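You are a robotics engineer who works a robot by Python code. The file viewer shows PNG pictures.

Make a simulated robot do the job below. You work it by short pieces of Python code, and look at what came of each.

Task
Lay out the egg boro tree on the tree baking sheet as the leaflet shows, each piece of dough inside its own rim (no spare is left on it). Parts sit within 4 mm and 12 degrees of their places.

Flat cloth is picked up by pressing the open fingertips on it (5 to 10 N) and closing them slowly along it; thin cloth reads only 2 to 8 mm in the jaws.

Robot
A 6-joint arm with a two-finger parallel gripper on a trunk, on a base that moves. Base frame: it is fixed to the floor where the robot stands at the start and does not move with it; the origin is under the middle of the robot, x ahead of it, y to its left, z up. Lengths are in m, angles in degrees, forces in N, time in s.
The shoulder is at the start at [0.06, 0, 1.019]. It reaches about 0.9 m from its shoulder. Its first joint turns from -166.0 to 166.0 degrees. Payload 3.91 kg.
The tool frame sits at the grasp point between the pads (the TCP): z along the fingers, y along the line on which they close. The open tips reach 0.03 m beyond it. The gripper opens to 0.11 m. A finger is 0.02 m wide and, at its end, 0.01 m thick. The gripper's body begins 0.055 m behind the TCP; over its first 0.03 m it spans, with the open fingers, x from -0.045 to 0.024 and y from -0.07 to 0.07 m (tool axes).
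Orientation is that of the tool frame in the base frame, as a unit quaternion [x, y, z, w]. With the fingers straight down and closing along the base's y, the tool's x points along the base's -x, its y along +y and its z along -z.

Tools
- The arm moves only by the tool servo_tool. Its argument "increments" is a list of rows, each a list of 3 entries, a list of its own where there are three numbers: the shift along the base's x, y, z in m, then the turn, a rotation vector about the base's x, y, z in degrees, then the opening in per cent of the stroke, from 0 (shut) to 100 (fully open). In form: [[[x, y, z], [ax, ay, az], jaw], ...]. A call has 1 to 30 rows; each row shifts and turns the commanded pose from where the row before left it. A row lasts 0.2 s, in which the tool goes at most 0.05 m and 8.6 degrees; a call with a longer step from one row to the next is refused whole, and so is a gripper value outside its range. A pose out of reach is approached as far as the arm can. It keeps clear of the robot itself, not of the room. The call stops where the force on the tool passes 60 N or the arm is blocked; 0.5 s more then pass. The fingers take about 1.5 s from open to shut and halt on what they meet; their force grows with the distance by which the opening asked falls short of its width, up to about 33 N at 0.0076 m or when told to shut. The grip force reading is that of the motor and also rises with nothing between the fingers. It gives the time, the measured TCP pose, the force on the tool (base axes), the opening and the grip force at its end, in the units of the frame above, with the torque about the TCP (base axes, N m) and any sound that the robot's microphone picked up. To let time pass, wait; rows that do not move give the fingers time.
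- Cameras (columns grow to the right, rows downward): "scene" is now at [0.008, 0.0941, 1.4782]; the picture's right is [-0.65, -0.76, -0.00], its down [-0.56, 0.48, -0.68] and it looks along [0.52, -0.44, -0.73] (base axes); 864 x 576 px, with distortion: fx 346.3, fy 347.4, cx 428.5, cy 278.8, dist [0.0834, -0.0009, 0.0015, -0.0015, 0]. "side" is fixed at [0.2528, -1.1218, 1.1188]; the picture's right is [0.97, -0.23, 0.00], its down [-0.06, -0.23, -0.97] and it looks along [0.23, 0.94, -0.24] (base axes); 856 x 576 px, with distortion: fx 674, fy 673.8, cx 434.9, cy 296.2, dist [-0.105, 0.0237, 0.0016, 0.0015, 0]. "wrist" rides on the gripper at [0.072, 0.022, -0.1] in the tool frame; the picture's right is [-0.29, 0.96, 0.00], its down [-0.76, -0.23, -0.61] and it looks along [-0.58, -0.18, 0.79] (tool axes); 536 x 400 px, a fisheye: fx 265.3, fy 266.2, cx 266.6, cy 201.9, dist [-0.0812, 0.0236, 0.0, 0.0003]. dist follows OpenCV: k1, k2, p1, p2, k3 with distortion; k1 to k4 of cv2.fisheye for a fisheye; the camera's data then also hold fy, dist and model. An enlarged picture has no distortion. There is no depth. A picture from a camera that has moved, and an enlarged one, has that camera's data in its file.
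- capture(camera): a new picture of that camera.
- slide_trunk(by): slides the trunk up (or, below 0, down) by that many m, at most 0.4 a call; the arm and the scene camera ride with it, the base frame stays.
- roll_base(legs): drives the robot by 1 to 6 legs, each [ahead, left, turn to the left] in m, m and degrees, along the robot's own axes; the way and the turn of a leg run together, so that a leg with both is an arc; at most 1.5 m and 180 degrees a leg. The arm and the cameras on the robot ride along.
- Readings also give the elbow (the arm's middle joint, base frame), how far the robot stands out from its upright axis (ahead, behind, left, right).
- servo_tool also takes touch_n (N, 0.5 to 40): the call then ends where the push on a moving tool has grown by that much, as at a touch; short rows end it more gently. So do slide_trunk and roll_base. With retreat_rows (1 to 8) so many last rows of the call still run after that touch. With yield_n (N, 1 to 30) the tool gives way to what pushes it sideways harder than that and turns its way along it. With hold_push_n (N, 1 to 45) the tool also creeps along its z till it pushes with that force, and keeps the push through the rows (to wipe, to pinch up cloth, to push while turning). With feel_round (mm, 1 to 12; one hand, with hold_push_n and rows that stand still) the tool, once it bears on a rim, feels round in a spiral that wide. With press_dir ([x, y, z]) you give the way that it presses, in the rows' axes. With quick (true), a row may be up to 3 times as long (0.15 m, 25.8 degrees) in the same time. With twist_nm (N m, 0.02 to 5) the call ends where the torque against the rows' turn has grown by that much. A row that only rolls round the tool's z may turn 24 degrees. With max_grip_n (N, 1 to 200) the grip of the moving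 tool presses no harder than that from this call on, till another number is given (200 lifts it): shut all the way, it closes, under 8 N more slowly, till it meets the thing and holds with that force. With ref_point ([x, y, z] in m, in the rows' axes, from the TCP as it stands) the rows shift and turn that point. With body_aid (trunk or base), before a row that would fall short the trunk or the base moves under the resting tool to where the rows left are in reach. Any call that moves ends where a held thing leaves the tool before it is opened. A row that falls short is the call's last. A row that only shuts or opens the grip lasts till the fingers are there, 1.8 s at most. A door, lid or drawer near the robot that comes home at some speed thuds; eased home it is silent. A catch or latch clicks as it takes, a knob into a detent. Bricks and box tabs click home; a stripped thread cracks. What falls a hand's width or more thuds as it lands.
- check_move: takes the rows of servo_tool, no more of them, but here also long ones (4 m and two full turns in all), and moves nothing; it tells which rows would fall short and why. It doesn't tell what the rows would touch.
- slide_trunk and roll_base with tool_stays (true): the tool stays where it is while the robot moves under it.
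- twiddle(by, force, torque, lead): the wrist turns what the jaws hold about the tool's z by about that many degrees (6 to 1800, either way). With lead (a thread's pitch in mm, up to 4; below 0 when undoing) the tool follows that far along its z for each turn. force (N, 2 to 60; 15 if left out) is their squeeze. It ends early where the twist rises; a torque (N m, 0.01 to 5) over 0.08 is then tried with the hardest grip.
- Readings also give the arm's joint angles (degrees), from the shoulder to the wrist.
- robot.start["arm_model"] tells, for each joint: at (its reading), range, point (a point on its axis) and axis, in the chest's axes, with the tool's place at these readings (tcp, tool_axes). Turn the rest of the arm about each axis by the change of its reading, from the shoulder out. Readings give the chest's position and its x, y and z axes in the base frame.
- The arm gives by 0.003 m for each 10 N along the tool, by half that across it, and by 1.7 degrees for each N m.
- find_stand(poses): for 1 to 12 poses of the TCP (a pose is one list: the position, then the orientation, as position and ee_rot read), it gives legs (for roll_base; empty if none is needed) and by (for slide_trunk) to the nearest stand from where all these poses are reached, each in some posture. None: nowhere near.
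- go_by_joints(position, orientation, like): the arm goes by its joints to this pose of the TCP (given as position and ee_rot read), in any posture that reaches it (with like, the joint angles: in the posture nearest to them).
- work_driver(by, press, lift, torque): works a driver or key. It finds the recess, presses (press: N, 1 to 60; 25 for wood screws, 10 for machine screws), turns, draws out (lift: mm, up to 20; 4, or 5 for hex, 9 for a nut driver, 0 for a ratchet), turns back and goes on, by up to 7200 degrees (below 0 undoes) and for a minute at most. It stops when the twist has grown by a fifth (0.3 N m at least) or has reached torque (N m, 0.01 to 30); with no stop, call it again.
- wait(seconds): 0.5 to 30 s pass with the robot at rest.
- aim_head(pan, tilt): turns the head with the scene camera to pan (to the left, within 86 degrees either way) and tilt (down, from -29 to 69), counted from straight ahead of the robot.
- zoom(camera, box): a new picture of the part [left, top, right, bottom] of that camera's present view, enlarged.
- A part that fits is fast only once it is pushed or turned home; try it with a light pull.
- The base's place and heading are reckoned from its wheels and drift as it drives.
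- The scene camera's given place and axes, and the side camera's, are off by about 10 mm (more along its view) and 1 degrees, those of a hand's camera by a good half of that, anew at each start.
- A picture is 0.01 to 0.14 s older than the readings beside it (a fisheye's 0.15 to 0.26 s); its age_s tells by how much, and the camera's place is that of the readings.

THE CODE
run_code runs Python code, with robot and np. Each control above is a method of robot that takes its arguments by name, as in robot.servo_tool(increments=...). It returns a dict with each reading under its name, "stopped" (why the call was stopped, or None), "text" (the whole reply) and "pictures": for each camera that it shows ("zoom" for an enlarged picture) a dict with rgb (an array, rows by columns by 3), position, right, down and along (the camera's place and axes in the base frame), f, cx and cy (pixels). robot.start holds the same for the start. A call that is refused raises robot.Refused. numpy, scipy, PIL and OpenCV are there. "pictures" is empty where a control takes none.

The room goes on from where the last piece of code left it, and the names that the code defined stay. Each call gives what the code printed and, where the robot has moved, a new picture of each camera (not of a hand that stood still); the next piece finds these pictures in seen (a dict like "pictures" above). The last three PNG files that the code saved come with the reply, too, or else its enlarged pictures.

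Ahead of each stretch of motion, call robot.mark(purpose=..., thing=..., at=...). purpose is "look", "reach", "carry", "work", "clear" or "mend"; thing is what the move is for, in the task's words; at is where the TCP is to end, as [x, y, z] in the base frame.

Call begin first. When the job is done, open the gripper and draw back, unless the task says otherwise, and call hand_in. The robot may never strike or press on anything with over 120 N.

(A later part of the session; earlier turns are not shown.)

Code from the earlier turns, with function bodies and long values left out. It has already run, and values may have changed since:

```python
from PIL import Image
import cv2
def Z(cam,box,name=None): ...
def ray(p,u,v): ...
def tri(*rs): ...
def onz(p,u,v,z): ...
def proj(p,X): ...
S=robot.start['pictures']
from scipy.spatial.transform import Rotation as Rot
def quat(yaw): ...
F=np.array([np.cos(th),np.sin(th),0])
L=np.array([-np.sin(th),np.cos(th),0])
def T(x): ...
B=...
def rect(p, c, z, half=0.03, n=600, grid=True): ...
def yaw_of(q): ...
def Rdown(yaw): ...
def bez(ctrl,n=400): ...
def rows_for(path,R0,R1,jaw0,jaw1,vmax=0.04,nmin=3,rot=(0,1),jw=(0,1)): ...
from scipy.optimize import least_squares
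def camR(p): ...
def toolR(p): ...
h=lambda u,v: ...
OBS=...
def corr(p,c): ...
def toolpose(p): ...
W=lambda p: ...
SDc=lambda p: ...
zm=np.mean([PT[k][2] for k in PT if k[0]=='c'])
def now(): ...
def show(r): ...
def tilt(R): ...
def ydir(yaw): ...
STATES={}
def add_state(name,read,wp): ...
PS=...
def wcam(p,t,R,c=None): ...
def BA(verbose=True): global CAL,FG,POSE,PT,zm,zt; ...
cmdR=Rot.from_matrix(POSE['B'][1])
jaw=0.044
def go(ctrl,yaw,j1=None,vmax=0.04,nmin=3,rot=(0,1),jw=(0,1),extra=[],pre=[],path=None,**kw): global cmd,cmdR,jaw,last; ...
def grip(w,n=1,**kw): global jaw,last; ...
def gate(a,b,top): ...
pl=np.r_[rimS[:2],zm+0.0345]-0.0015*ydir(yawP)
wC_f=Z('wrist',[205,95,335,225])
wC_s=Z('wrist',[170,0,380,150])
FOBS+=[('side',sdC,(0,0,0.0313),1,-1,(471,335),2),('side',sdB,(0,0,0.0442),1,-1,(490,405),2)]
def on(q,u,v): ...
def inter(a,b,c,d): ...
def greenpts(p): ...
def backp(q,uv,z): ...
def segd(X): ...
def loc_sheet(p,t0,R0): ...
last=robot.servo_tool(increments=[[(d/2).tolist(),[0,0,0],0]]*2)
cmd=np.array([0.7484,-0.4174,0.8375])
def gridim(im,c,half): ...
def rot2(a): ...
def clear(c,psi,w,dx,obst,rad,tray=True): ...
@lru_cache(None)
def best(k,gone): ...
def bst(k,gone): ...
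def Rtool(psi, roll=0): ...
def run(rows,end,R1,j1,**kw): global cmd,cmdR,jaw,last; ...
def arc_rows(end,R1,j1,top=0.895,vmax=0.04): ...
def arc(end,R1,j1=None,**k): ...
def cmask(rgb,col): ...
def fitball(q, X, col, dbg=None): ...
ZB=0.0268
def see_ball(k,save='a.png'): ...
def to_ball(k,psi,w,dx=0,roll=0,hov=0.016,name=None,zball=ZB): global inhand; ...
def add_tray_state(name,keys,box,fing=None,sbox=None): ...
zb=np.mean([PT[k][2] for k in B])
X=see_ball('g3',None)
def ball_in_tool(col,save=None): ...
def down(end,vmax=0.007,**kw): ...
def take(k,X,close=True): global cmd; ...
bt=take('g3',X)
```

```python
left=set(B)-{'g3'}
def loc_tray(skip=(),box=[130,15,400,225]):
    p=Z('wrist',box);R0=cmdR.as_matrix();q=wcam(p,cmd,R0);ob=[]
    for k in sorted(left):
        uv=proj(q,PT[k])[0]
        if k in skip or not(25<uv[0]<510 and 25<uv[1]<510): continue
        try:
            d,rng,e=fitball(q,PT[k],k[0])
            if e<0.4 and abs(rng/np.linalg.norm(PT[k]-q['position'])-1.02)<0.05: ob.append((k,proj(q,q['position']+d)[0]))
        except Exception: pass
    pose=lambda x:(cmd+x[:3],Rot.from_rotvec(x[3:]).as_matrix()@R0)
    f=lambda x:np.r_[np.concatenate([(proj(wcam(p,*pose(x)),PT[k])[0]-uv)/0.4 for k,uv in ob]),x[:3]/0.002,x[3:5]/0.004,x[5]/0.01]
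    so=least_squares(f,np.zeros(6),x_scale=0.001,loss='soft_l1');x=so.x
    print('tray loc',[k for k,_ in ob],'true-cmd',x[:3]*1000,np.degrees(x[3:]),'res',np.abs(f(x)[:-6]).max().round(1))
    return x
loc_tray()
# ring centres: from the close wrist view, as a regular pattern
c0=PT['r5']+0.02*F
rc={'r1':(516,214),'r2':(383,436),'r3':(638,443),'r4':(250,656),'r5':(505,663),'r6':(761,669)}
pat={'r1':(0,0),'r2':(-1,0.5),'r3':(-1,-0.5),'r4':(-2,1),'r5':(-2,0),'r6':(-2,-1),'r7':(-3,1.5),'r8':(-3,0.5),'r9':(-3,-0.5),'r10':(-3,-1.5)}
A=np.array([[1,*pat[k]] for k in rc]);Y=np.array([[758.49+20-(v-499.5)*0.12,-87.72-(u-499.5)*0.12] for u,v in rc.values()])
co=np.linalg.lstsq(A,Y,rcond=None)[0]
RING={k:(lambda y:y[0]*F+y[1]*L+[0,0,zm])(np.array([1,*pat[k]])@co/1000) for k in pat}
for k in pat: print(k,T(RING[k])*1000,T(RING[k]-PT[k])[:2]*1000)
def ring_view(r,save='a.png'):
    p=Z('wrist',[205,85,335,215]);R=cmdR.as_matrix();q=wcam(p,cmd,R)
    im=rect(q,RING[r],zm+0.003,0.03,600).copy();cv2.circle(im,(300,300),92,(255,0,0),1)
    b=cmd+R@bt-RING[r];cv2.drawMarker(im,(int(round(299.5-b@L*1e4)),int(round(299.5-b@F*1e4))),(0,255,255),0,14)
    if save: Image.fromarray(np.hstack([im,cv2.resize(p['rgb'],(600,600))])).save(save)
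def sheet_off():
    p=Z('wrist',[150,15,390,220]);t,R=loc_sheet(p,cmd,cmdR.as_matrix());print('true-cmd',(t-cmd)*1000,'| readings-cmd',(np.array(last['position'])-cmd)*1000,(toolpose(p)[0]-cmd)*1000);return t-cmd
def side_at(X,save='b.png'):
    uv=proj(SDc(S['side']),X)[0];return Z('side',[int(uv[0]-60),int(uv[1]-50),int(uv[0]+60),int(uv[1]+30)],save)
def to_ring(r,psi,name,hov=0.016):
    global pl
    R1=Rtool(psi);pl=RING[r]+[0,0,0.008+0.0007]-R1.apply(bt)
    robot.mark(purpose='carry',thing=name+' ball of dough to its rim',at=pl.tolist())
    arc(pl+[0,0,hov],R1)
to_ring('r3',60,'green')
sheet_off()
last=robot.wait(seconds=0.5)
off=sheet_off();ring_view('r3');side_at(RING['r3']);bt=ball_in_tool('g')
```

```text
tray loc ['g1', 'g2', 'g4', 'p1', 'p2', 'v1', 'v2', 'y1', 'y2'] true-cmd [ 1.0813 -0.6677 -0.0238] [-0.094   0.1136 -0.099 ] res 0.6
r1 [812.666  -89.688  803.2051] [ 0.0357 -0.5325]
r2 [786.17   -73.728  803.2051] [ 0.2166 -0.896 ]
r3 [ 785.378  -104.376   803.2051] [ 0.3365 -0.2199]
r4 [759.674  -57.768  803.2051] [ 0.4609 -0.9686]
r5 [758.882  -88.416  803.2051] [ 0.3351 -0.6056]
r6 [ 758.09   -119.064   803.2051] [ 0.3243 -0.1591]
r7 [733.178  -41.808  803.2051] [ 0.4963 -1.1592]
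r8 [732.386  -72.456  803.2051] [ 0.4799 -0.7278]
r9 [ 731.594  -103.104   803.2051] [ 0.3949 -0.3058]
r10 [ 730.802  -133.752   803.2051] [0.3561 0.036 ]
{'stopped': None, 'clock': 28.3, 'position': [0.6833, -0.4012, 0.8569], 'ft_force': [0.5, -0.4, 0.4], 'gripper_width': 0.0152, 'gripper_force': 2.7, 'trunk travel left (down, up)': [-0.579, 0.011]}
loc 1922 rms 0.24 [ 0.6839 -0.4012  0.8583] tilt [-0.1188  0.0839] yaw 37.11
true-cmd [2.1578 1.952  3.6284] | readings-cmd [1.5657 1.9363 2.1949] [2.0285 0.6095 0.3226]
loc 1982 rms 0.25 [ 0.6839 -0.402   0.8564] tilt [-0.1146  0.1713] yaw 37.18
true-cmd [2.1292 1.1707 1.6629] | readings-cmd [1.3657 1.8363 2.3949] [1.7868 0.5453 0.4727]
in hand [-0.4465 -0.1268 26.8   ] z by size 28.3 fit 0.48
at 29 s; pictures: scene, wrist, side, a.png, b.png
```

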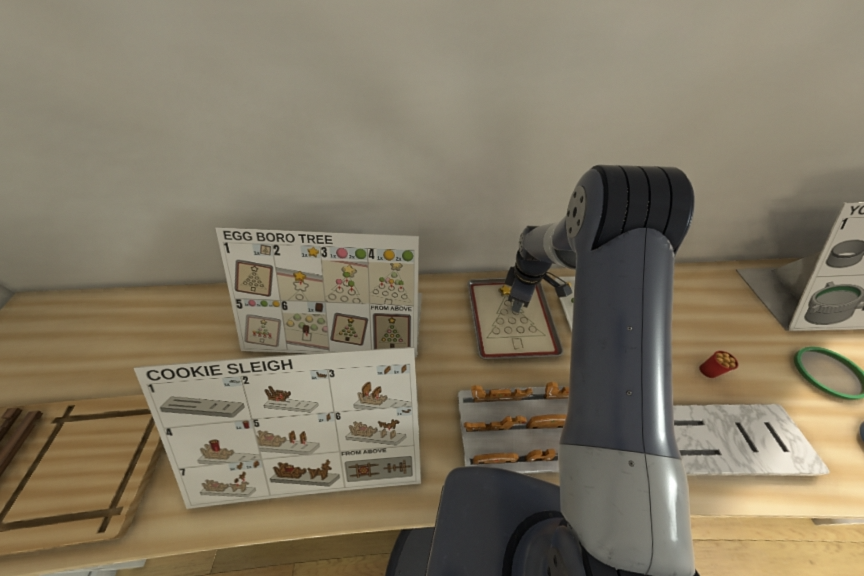

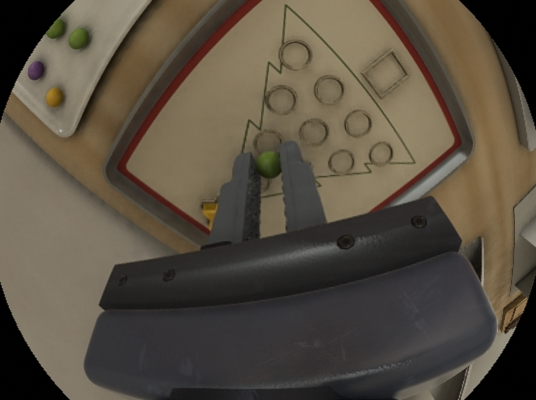

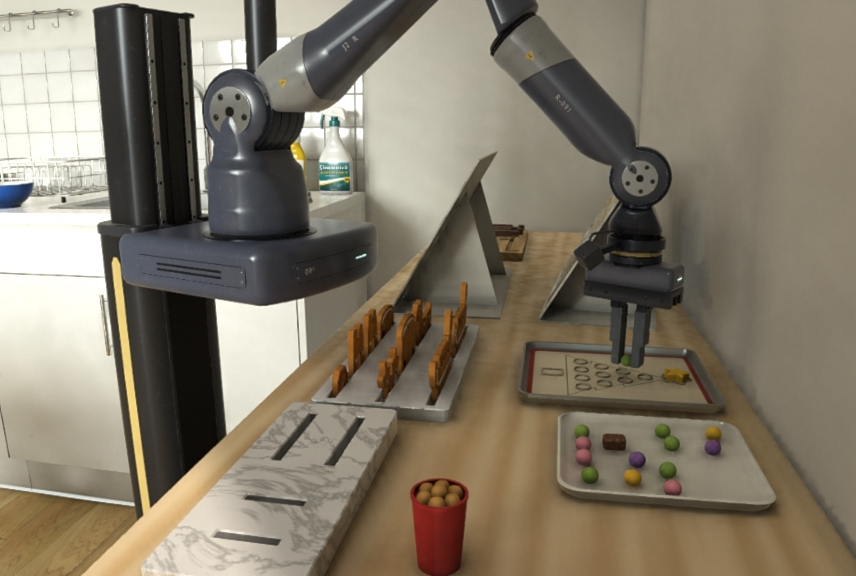

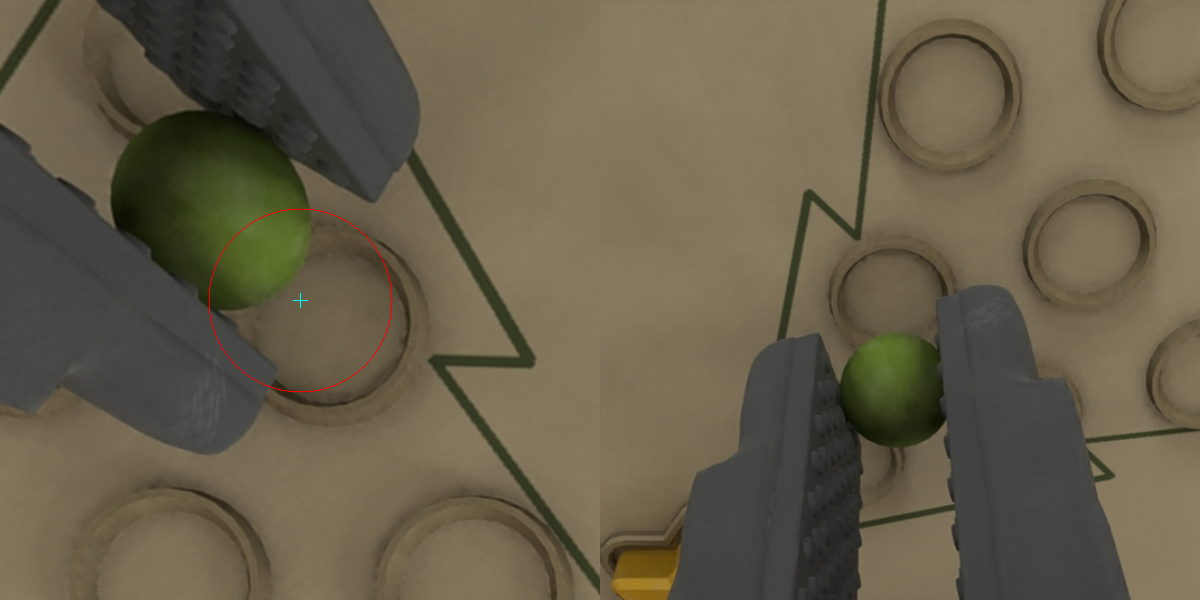

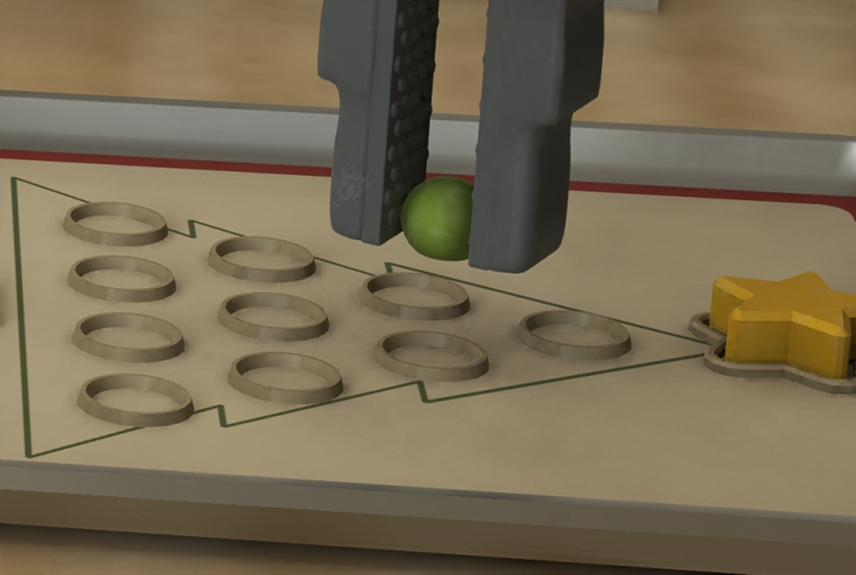

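```python
wF=Z('wrist',[225,0,425,200]);sF=side_at(RING['r3'],None);stF=last
Image.fromarray(wF['rgb']).resize((1072,1072),Image.BICUBIC).save('a.png')
wF2=Z('wrist',[225,120,315,210]);Image.fromarray(wF2['rgb']).resize((1072,1072),Image.BICUBIC).save('c.png')
Image.fromarray(sF['rgb'][150:450,280:630]).resize((1400,1200),Image.BICUBIC).save('b.png')
```

```text
at 29 s; pictures: a.png, c.png, b.png
```

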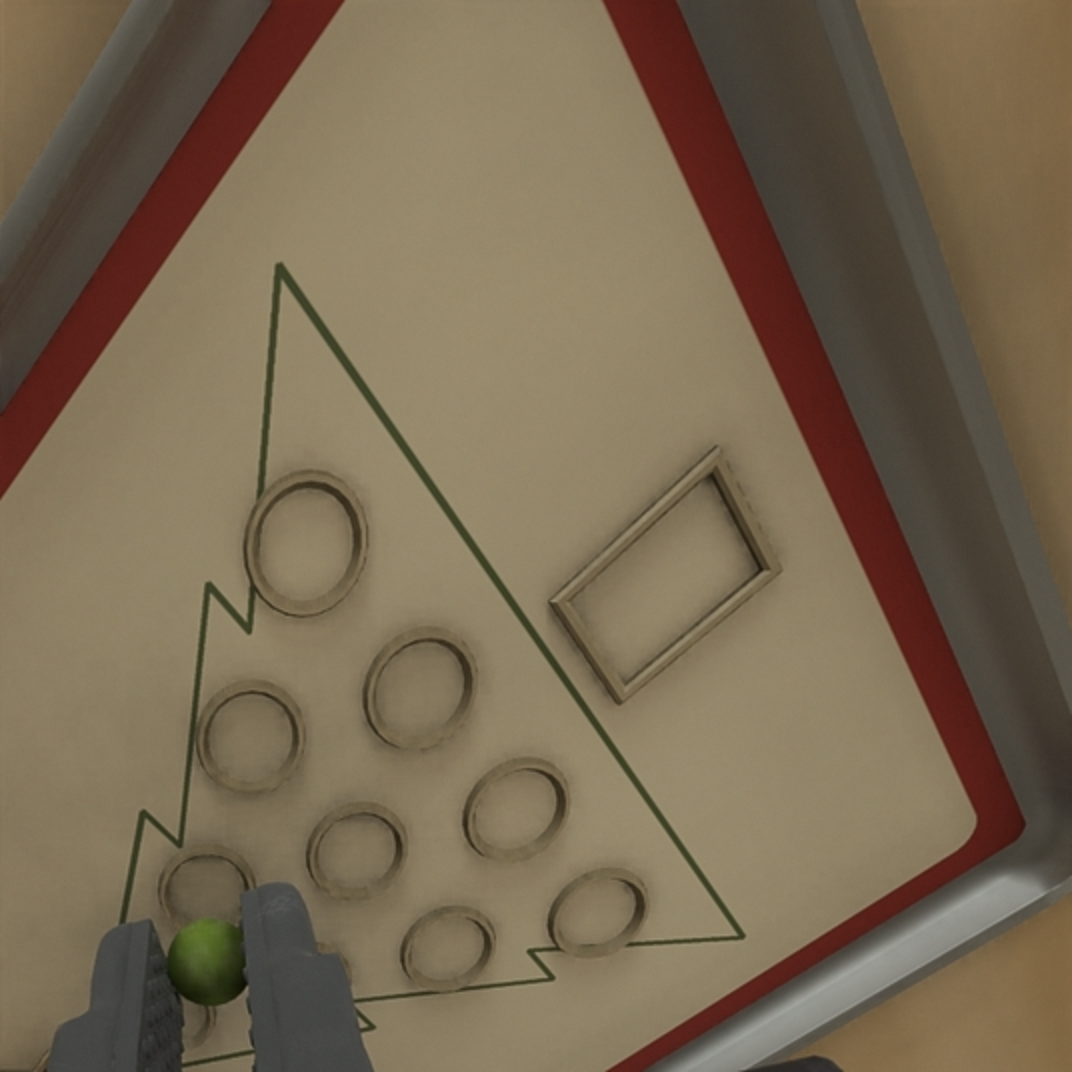

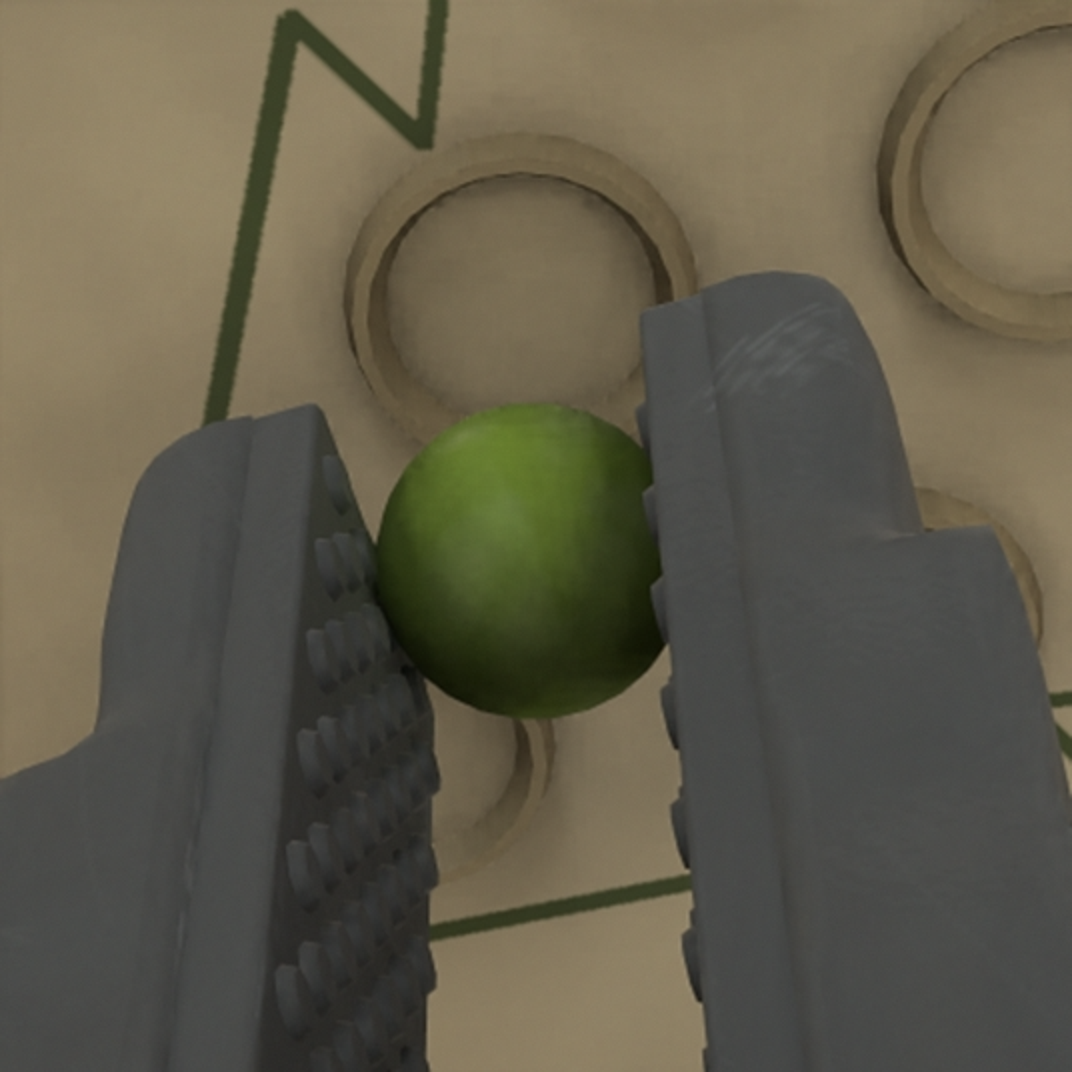

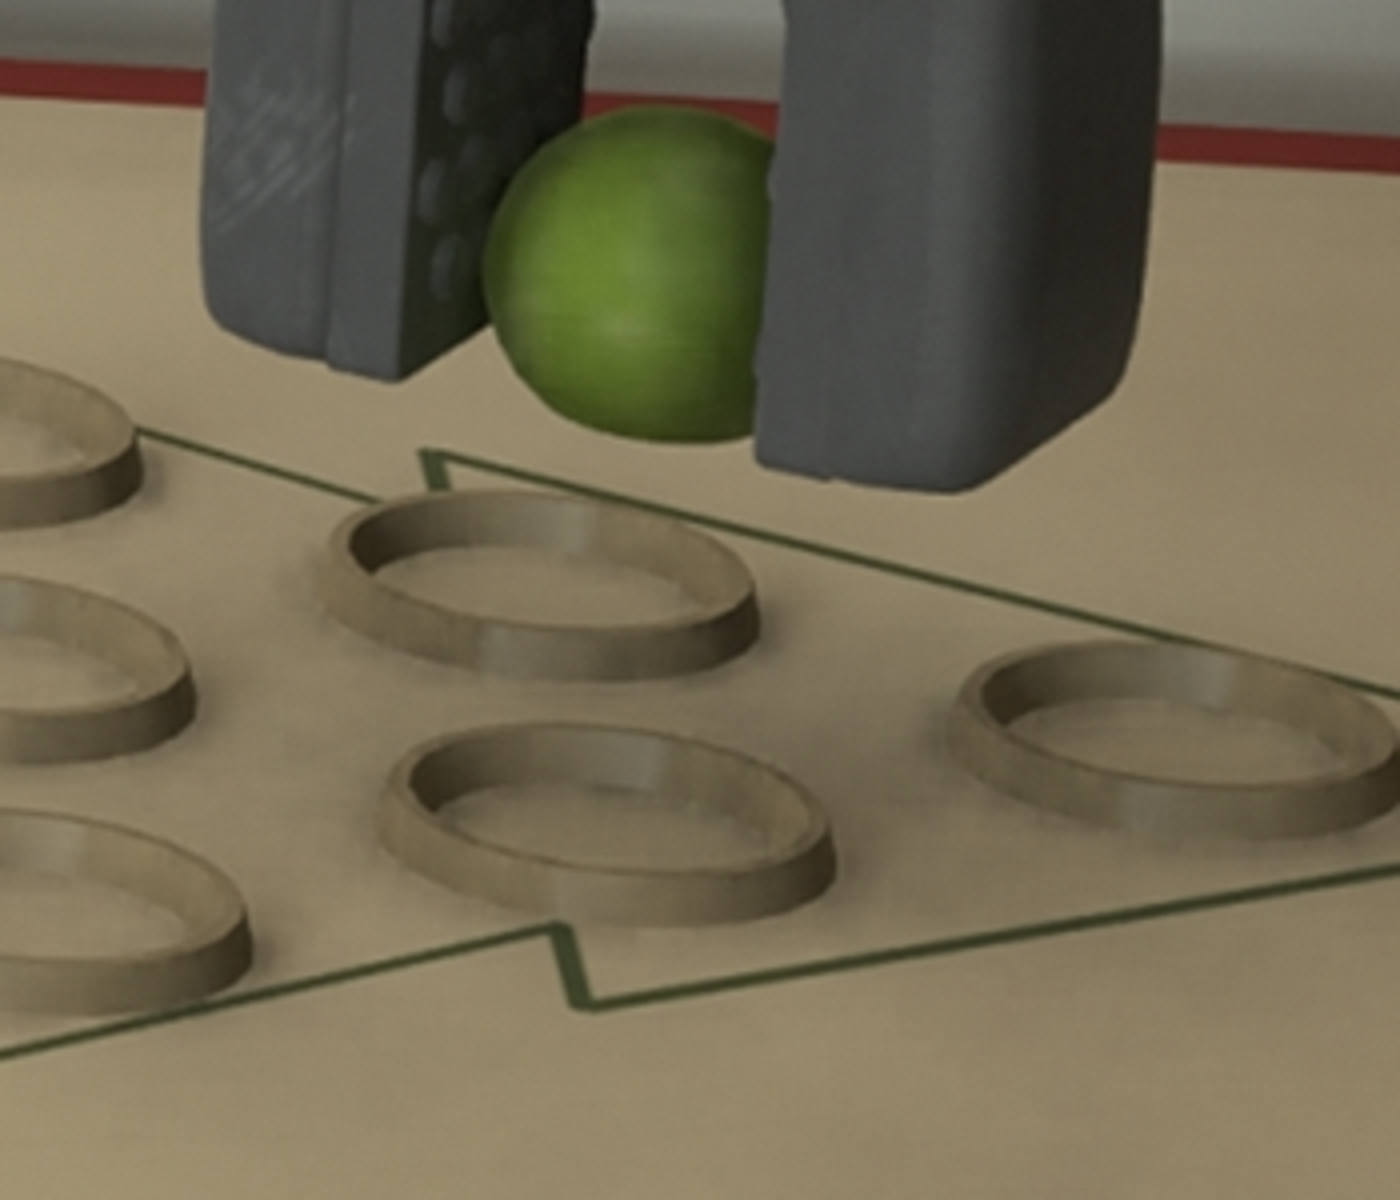

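```python
add_state('F',stF,wF);PS.update({id(wF):'F',id(wF2):'F',id(sF):'F'})
for k,uv in {'cBR':(280,266),'cMR':(208,585),'cUR':(143,813),'cBL':(743,937),'cML':(552,978),'cUL':(373,1027)}.items(): OBS.append(('wrist',wF,k,h(*uv),0.7))
s4=lambda u,v:((u+0.5)/4-0.5+280,(v+0.5)/4-0.5+150)
for k,uv in {'cUR':s4(584,1006),'cUL':s4(429,453),'cBL':(13,178),'cBR':(29,456),'cML':(190,222),'cMR':(224,425)}.items(): OBS.append(('side',sF,k,uv,1.2))
FOBS+=[('side',sF,(0,0,0.0152),1,1,s4(400,383),1),('side',sF,(0,0,0.0152),1,-1,s4(753,464),1),('wrist',wF2,(0,0,0.0152),1,-1,h(319,402),1.5),('wrist',wF2,(0,0,0.0152),1,1,h(639,311),1.5)]
for nm in 'BCE':
    STATES[nm+'w']=dict(STATES[nm]);STATES[nm+'w']['t']=STATES[nm]['t']+[0,0,0.0008]
    for o in OBS:
        if o[0]=='wrist' and PS[id(o[1])]==nm: PS[id(o[1])]=nm+'w'
BA(False);zb=np.mean([PT[k][2] for k in B])
t,R=POSE['F'];print('true-cmd',(t-cmd)*1000)
qF=wcam(wF,t,R);qC=wcam(wC_s,*POSE['Cw']);qCf=wcam(wC_f,*POSE['Cw'])
UR,UL,MR,ML=[PT[k][:2] for k in ('cUR','cUL','cMR','cML')]
nUR,nUL,nMR,nML=(on(qC,334,513)+on(qF,180,845))/2,on(qC,694,520),(on(qC,160,149)+on(qF,249,631))/2,(on(qC,886,164)+on(qF,529,951))/2
apex=inter(UR,on(qCf,520,305),UL,on(qCf,575,305))
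poly=np.array([apex,UR,nUR,MR,nMR,PT['cBR'][:2],PT['cBL'][:2],nML,ML,nUL,UL,apex])
A=np.array([[1,*pat[k]] for k in pat]);co=np.linalg.lstsq(A,np.array([PT[k][:2] for k in pat]),rcond=None)[0]
RING={k:np.r_[np.array([1,*pat[k]])@co,zm] for k in pat}
c0=RING['r5']-0.015*F;ims=[]
for q in (qF,qC):
    im=rect(q,c0,zm+0.0025,0.08,1000).copy()
    for k in RING:
        d=RING[k]-c0;cv2.circle(im,(int(round(16*(499.5-d@L/0.00016))),int(round(16*(499.5-d@F/0.00016)))),int(16*0.0092/0.00016),(255,0,0),1,cv2.LINE_AA,4)
    ims.append(im)
Image.fromarray(ims[0]).save('a.png');Image.fromarray(ims[1]).save('b.png')
q=wcam(wF2,t,R);d1,_,_=fitball(q,t+R@bt,'g');q2=SDc(sF);d2,_,e=fitball(q2,t+R@bt,'g')
Xb,er=tri((q['position'],d1),(q2['position'],d2));print('ball',R.T@(Xb-t)*1000,er,e,'over ring',T(Xb-RING['r3'])*1000)
```

```text
rms 0.39793602815048873 finger [-0.0003  0.0007]
sc0 [-1.9883 -7.5481 15.7987] [-0.117   0.0497 -0.0386]
scA [-2.3495 -7.5661 16.3024] [-0.1329  0.0734 -0.0927]
side [-8.5245  0.5353  4.6059] [-0.3358  1.1724  0.1658]
wrist [-2.363   4.0572 -6.1245] [0.0053 0.1245 0.0446]
O [-0.0012 -0.4426  1.1585] [ 0.0673 -0.0729 -0.    ] -42.55333985680944
A [ 0.5928 -0.6171  0.9498] [ 0.0987 -0.368  -0.0005] -8.637653884772835
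B [ 0.6335 -0.6437  0.8575] [-0.0794  0.1299 -0.0001] -9.021624286895515
C [ 0.7477 -0.4172  0.8567] [-0.1783  0.1615 -0.0002] -6.507286973629421
E [ 0.593  -0.5302  0.8527] [-0.0308  0.142   0.0001] 46.48504715141948
F [ 0.6834 -0.4021  0.8561] [-0.1191  0.067  -0.0001] 37.171743997383665
Bw [ 0.6336 -0.6439  0.8579] [-0.0673  0.1339 -0.0001] -9.010581274775115
Cw [ 0.7467 -0.4169  0.8573] [-0.1668  0.2114 -0.0003] -6.556968545199847
Ew [ 0.5922 -0.53    0.8533] [-0.0176  0.1633  0.0001] 46.47525584090674
finger res [-0.5  0.3 -0.2 -0.2 -0.1 -0.4 -0.4 -3.3 -0.   0.4  0.   0.6 -0.2 -0.  -0.5 -0.3  0.4  0.1 -1.1 -0.3 -1.3  1.   0.1 -0.1  0.1 -0.1  0.1 -0.7 -0.5
 -0.3 -0.2  1.   0.4  0.5  0.2  0.2  0.3  0.  -0.7 -0.  -0.5 -0.  -0.1 -0.3 -0.4  0.1 -0.4  0.5]
tray 0.8020449600179905 mat 0.8035294838851281
true-cmd [1.6945 1.086  1.4125]
ball [ 0.4888  0.2794 25.4306] [np.float64(0.0002930405235331194), np.float64(0.0002930405235329528)] 1.1783887144541367 over ring [ 0.7374  0.7911 27.1584]
at 29 s; pictures: a.png, b.png
```

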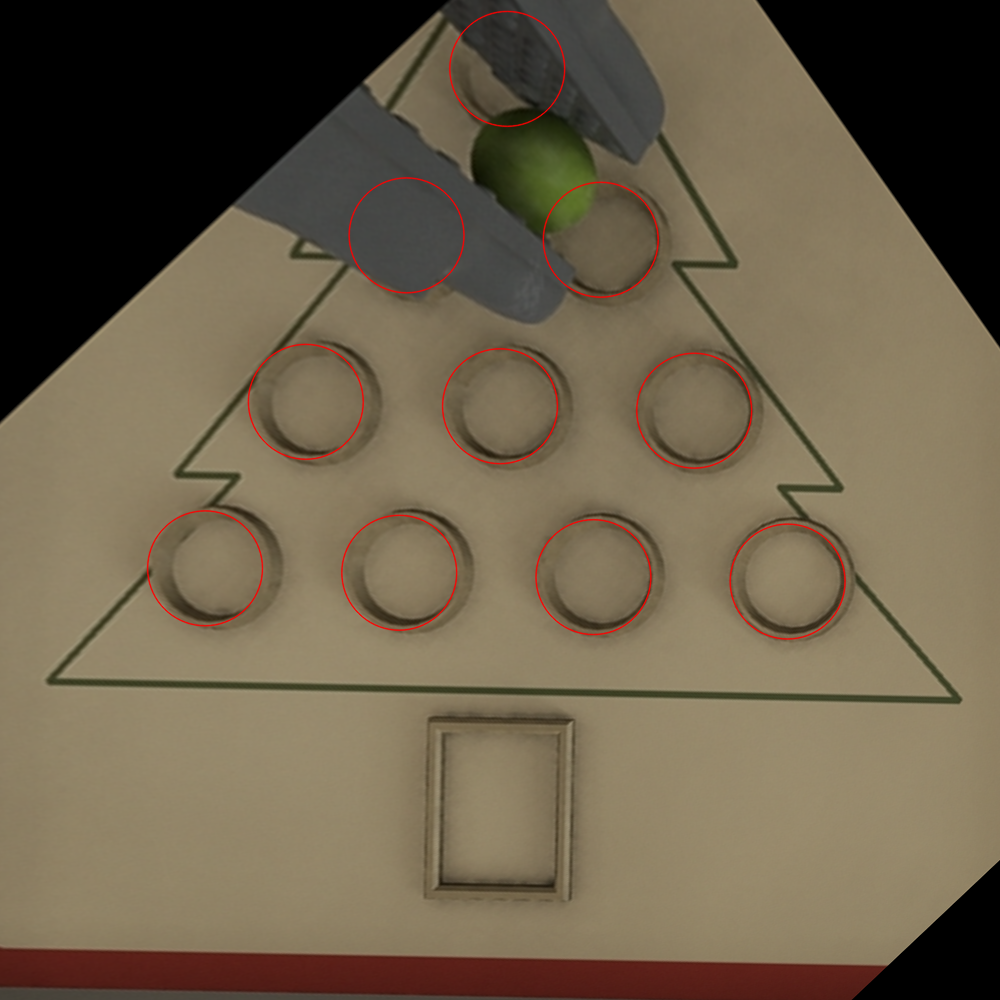

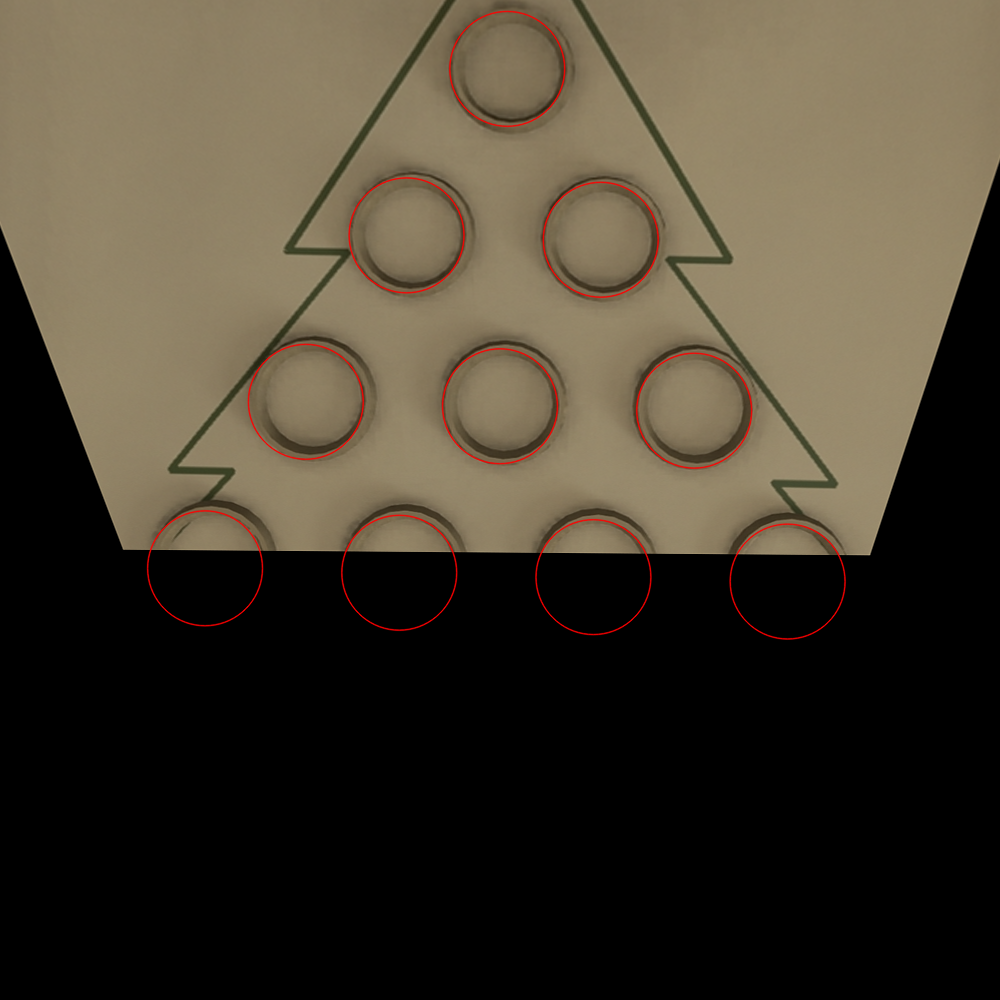

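```python
rcs=[('r7',215,567),('r8',407,571),('r9',599,576),('r10',792,580),('r4',315,401),('r5',507,405),('r6',699,410),('r3',607,239),('r1',511,67),('r2',411,233),('r3',603,237),('r4',311,399),('r5',503,403),('r6',695,408)]
px2=lambda u,v:c0-(u-499.5)*0.00016*L-(v-499.5)*0.00016*F
co=np.linalg.lstsq(np.array([[1,*pat[k]] for k,u,v in rcs]),np.array([px2(u,v)[:2] for k,u,v in rcs]),rcond=None)[0]
RING={k:np.r_[np.array([1,*pat[k]])@co,zm] for k in pat};rimT=px2(499,808)
Xb,er=tri((q['position'],d1),ray(q2,*s4(663,272.5)));print('ball',R.T@(Xb-t)*1000,er)
bt=ball_in_tool('g')
cmd=POSE['F'][0].copy()
def put(r):
    down(RING[r]+[0,0,0.008+0.0005]-cmdR.apply(bt))
put('r3')
s_=side_at(RING['r3']);ring_view('r3');sheet_off()
```

```text
ball [ 0.3     0.0588 25.483 ] [np.float64(4.7661760821803246e-05), np.float64(4.766176082159061e-05)]
in hand [-0.3803 -0.2249 26.8   ] z by size 28.5 fit 0.46
{'stopped': None, 'clock': 30.0, 'position': [0.6816, -0.4038, 0.8382], 'ft_force': [0.1, 0.0, -0.1], 'gripper_width': 0.0152, 'gripper_force': 2.9, 'trunk travel left (down, up)': [-0.579, 0.011]}
loc 2396 rms 0.26 [ 0.6811 -0.4041  0.839 ] tilt [-0.1082  0.0603] yaw 36.64
true-cmd [-0.2357 -0.7357  0.1632] | readings-cmd [ 0.2211 -0.4631 -0.6295] [ 0.2781 -1.0021 -1.7403]
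at 30 s; pictures: scene, wrist, side, b.png, a.png
```

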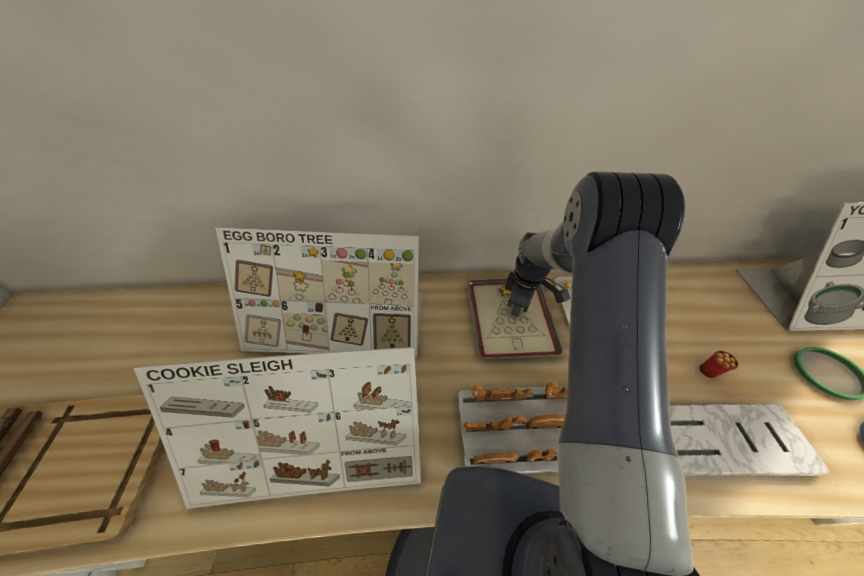

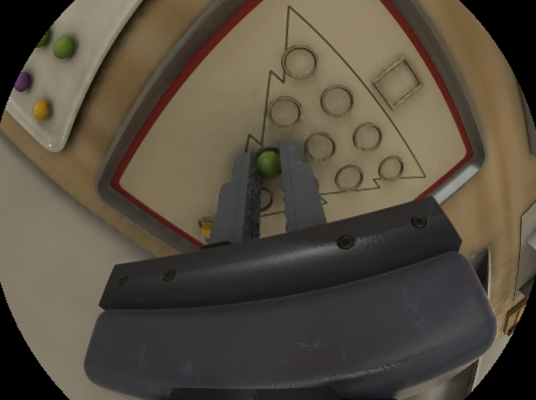

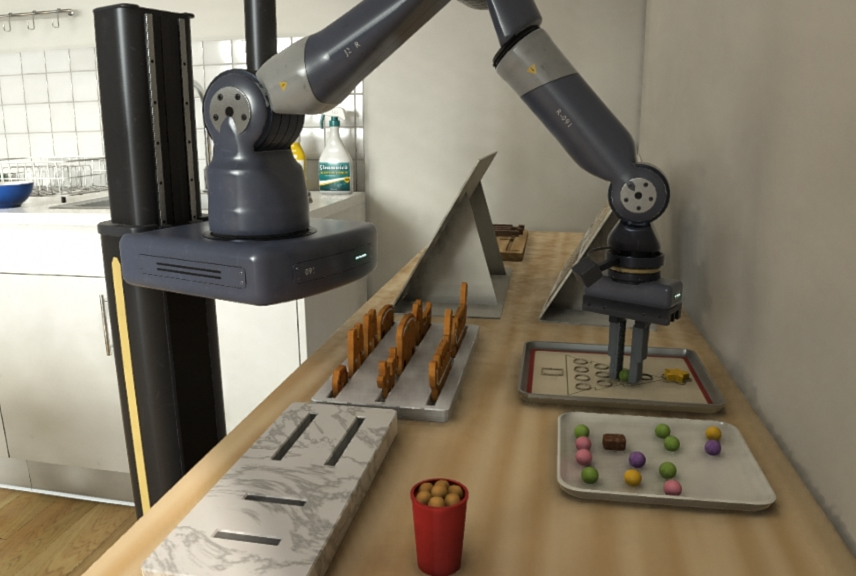

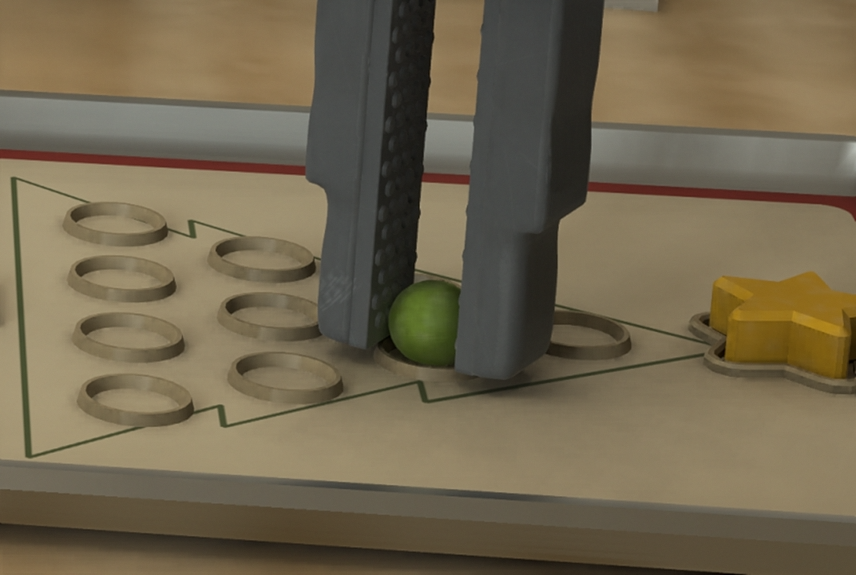

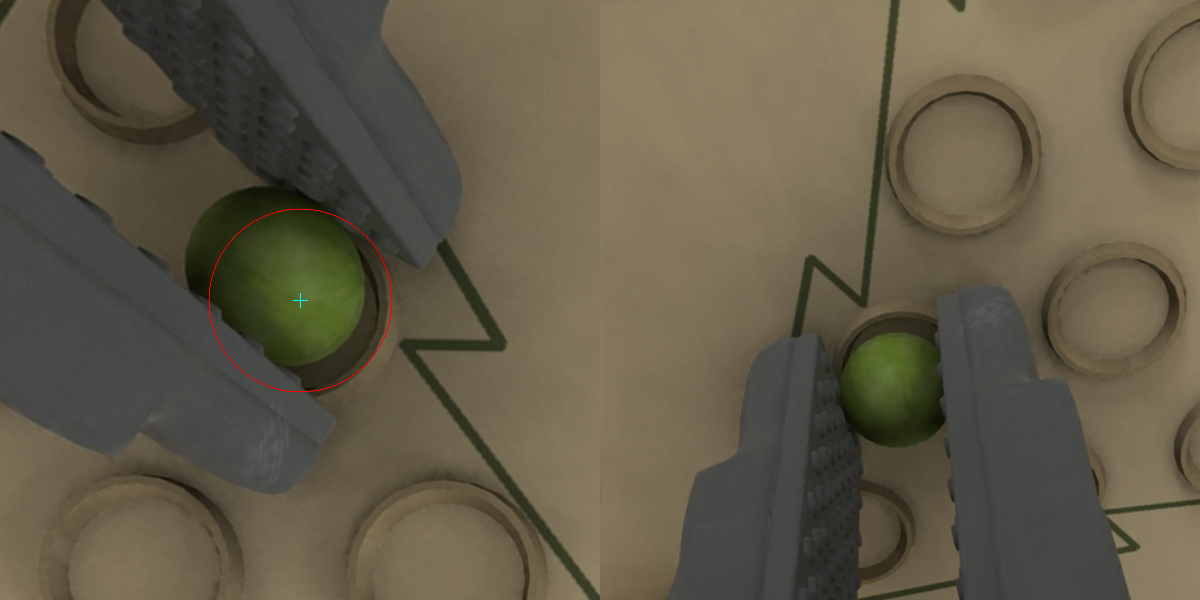

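```python
def arc(end,R1,j1=None,settle=2,**k):
    j1=jaw if j1 is None else j1
    run(arc_rows(end,R1,j1,**k)+[[[0,0,0],[0,0,0],j1/0.11*100]]*settle,end,R1,j1)
def release(name,w=0.0205):
    robot.mark(purpose='clear',thing=name,at=cmd.tolist());grip(w)
release('green ball of dough')
off=sheet_off();ball_in_tool('g')
X=to_ball('p3',85,23,dx=3.5)
x=loc_tray()
side_at(PT['p3']);side_at(RING['r3'],'c.png');
```

```text
{'stopped': None, 'clock': 30.6, 'position': [0.6814, -0.4041, 0.8387], 'ft_force': [0.0, -0.5, 0.8], 'gripper_width': 0.0201, 'gripper_force': 0.1, 'trunk travel left (down, up)': [-0.579, 0.011]}
loc 2418 rms 0.26 [ 0.6817 -0.4039  0.8387] tilt [-0.1318  0.0256] yaw 36.64
true-cmd [ 0.2954 -0.5564 -0.1672] | readings-cmd [ 0.0211 -0.7631 -0.1295] [ 0.1463  0.0683 -0.4624]
in hand [ 1.7542 -0.4353 26.8   ] z by size 28.7 fit 0.31
{'stopped': None, 'clock': 33.6, 'position': [0.5805, -0.6601, 0.8528], 'ft_force': [0.5, 0.3, -0.4], 'gripper_width': 0.0231, 'gripper_force': 0.1, 'trunk travel left (down, up)': [-0.579, 0.011]}
p3 seen - map (tool mm) [-1.4997 -0.6172  0.0265] world [ 1.249   1.0344 -0.0265] z by size 0.001 fit 0.71 | readings-cmd [-1.5282 -0.9329 -0.0714] [-2.4374 -0.5775 -1.1079]
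tray loc ['g5', 'g6', 'p2', 'p3', 'y2'] true-cmd [-0.846  -0.3859 -0.6166] [-0.107   0.0403  0.0383] res 1.3
at 34 s; pictures: scene, wrist, side, a.png, b.png, c.png
```

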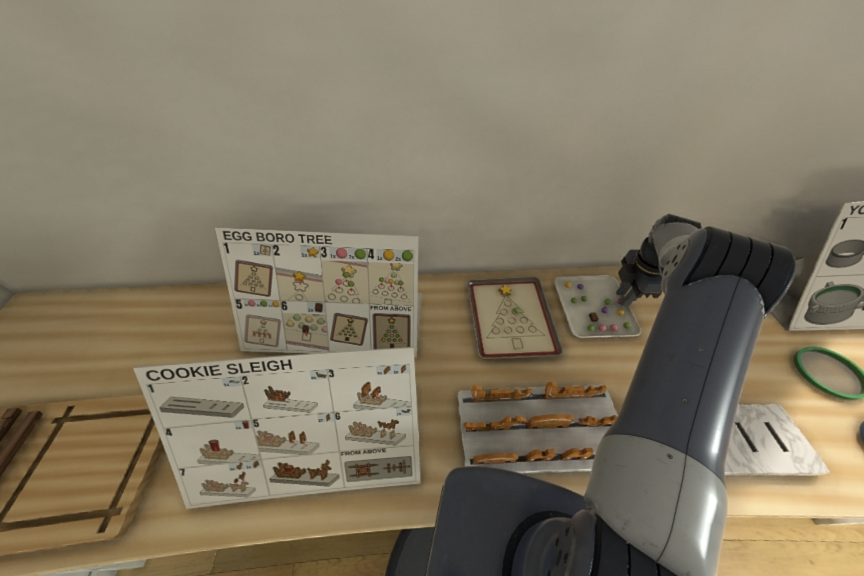

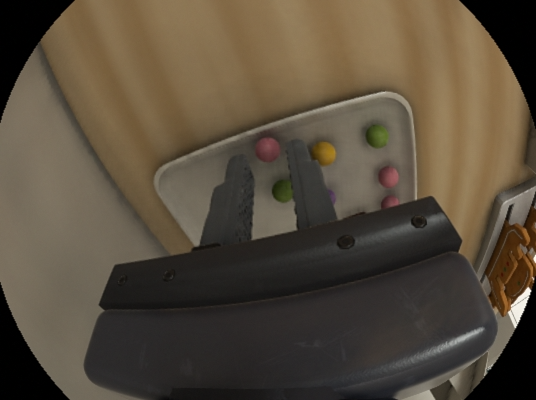

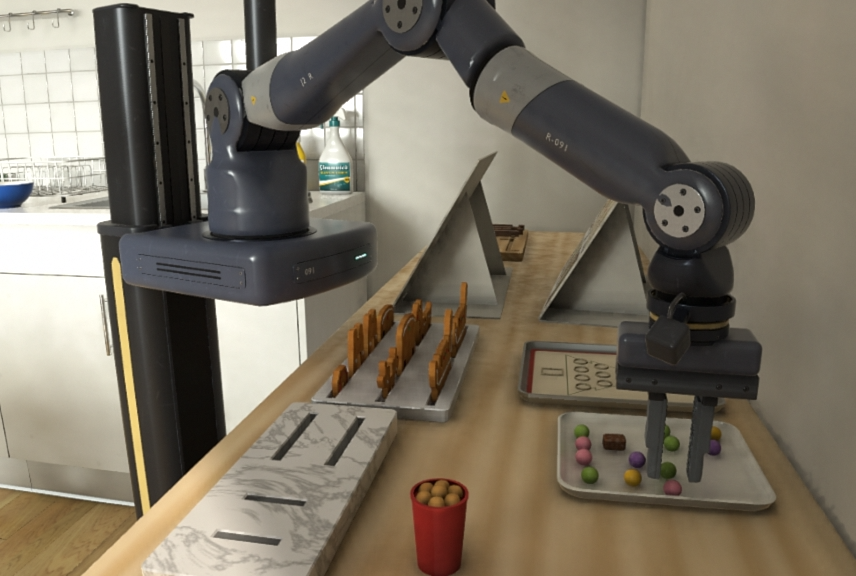

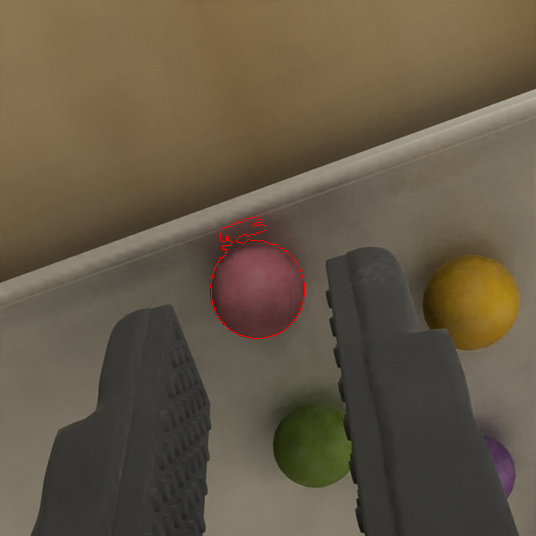

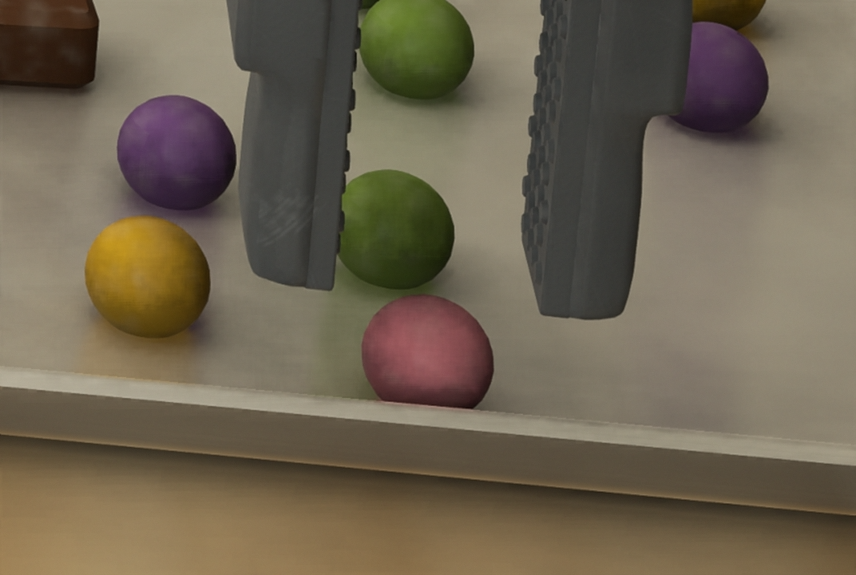

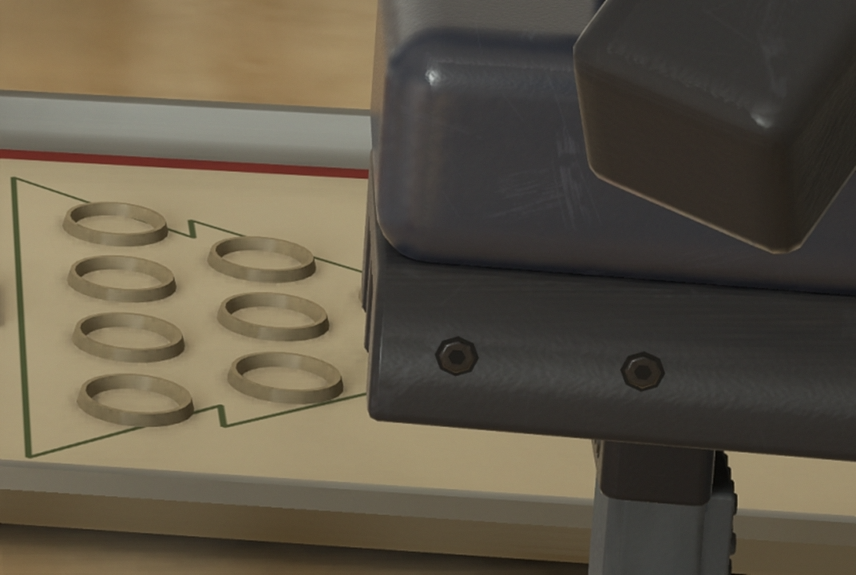

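```python
_cm=cmask
def cmask(rgb,col):
    m=_cm(rgb,col)
    return cv2.morphologyEx(m.astype(np.uint8),cv2.MORPH_OPEN,cv2.getStructuringElement(cv2.MORPH_ELLIPSE,(13,13)))>0
def take(k,x):
    global cmd
    cmd=cmd+x[:3]
    X=see_ball(k,None)
    if np.linalg.norm(X-PT[k])>0.0012: raise RuntimeError('ball and map differ')
    down(X-cmdR.apply(inhand))
    ball_in_tool(k[0])
    grip(0,max_grip_n=4);left.discard(k)
    if not 0.014<last['gripper_width']<0.017: raise RuntimeError('odd grip')
    try: loc_tray()
    except Exception as e: print('no loc',e)
    return ball_in_tool(k[0],'c.png')
bt=take('p3',x)
to_ring('r2',60,'pink')
off=sheet_off();ring_view('r2');side_at(RING['r2']);bt=ball_in_tool('p')
```

```text
p3 seen - map (tool mm) [-0.5     0.0328  0.0265] world [ 0.2058  0.4569 -0.0265] z by size 0.0 fit 0.44 | readings-cmd [-0.6822 -0.547   0.5452] [-1.5914 -0.1917 -0.4913]
{'stopped': None, 'clock': 34.9, 'position': [0.5826, -0.6586, 0.8367], 'ft_force': [-0.2, 0.1, 0.4], 'gripper_width': 0.0231, 'gripper_force': 0.1, 'trunk travel left (down, up)': [-0.579, 0.011]}
in hand [ 2.5048 -0.0805 26.8   ] z by size 26.0 fit 0.69
{'stopped': None, 'clock': 35.8, 'position': [0.5817, -0.66, 0.8369], 'ft_force': [1.0, 0.2, 0.2], 'gripper_width': 0.0148, 'gripper_force': 5.7, 'trunk travel left (down, up)': [-0.579, 0.011]}
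tray loc ['g5', 'p2', 'y2'] true-cmd [-0.8486 -1.1395 -0.8839] [-0.0252  0.0297 -0.1165] res 0.4
in hand [ 1.9543 -0.0173 26.8   ] z by size 25.2 fit 3.71
{'stopped': None, 'clock': 38.9, 'position': [0.6956, -0.3744, 0.856], 'ft_force': [0.3, -0.1, -0.1], 'gripper_width': 0.0148, 'gripper_force': 6.0, 'trunk travel left (down, up)': [-0.579, 0.011]}
loc 2554 rms 0.25 [ 0.6966 -0.3747  0.856 ] tilt [0.0375 0.0482] yaw 36.8
true-cmd [ 0.5711 -0.6096  0.9477] | readings-cmd [-0.451  -0.345   0.9705] [ 1.4512 -0.1567  0.2804]
in hand [ 1.8617 -0.1554 26.8   ] z by size 29.1 fit 0.44
at 39 s; pictures: scene, wrist, side, c.png, a.png, b.png
```

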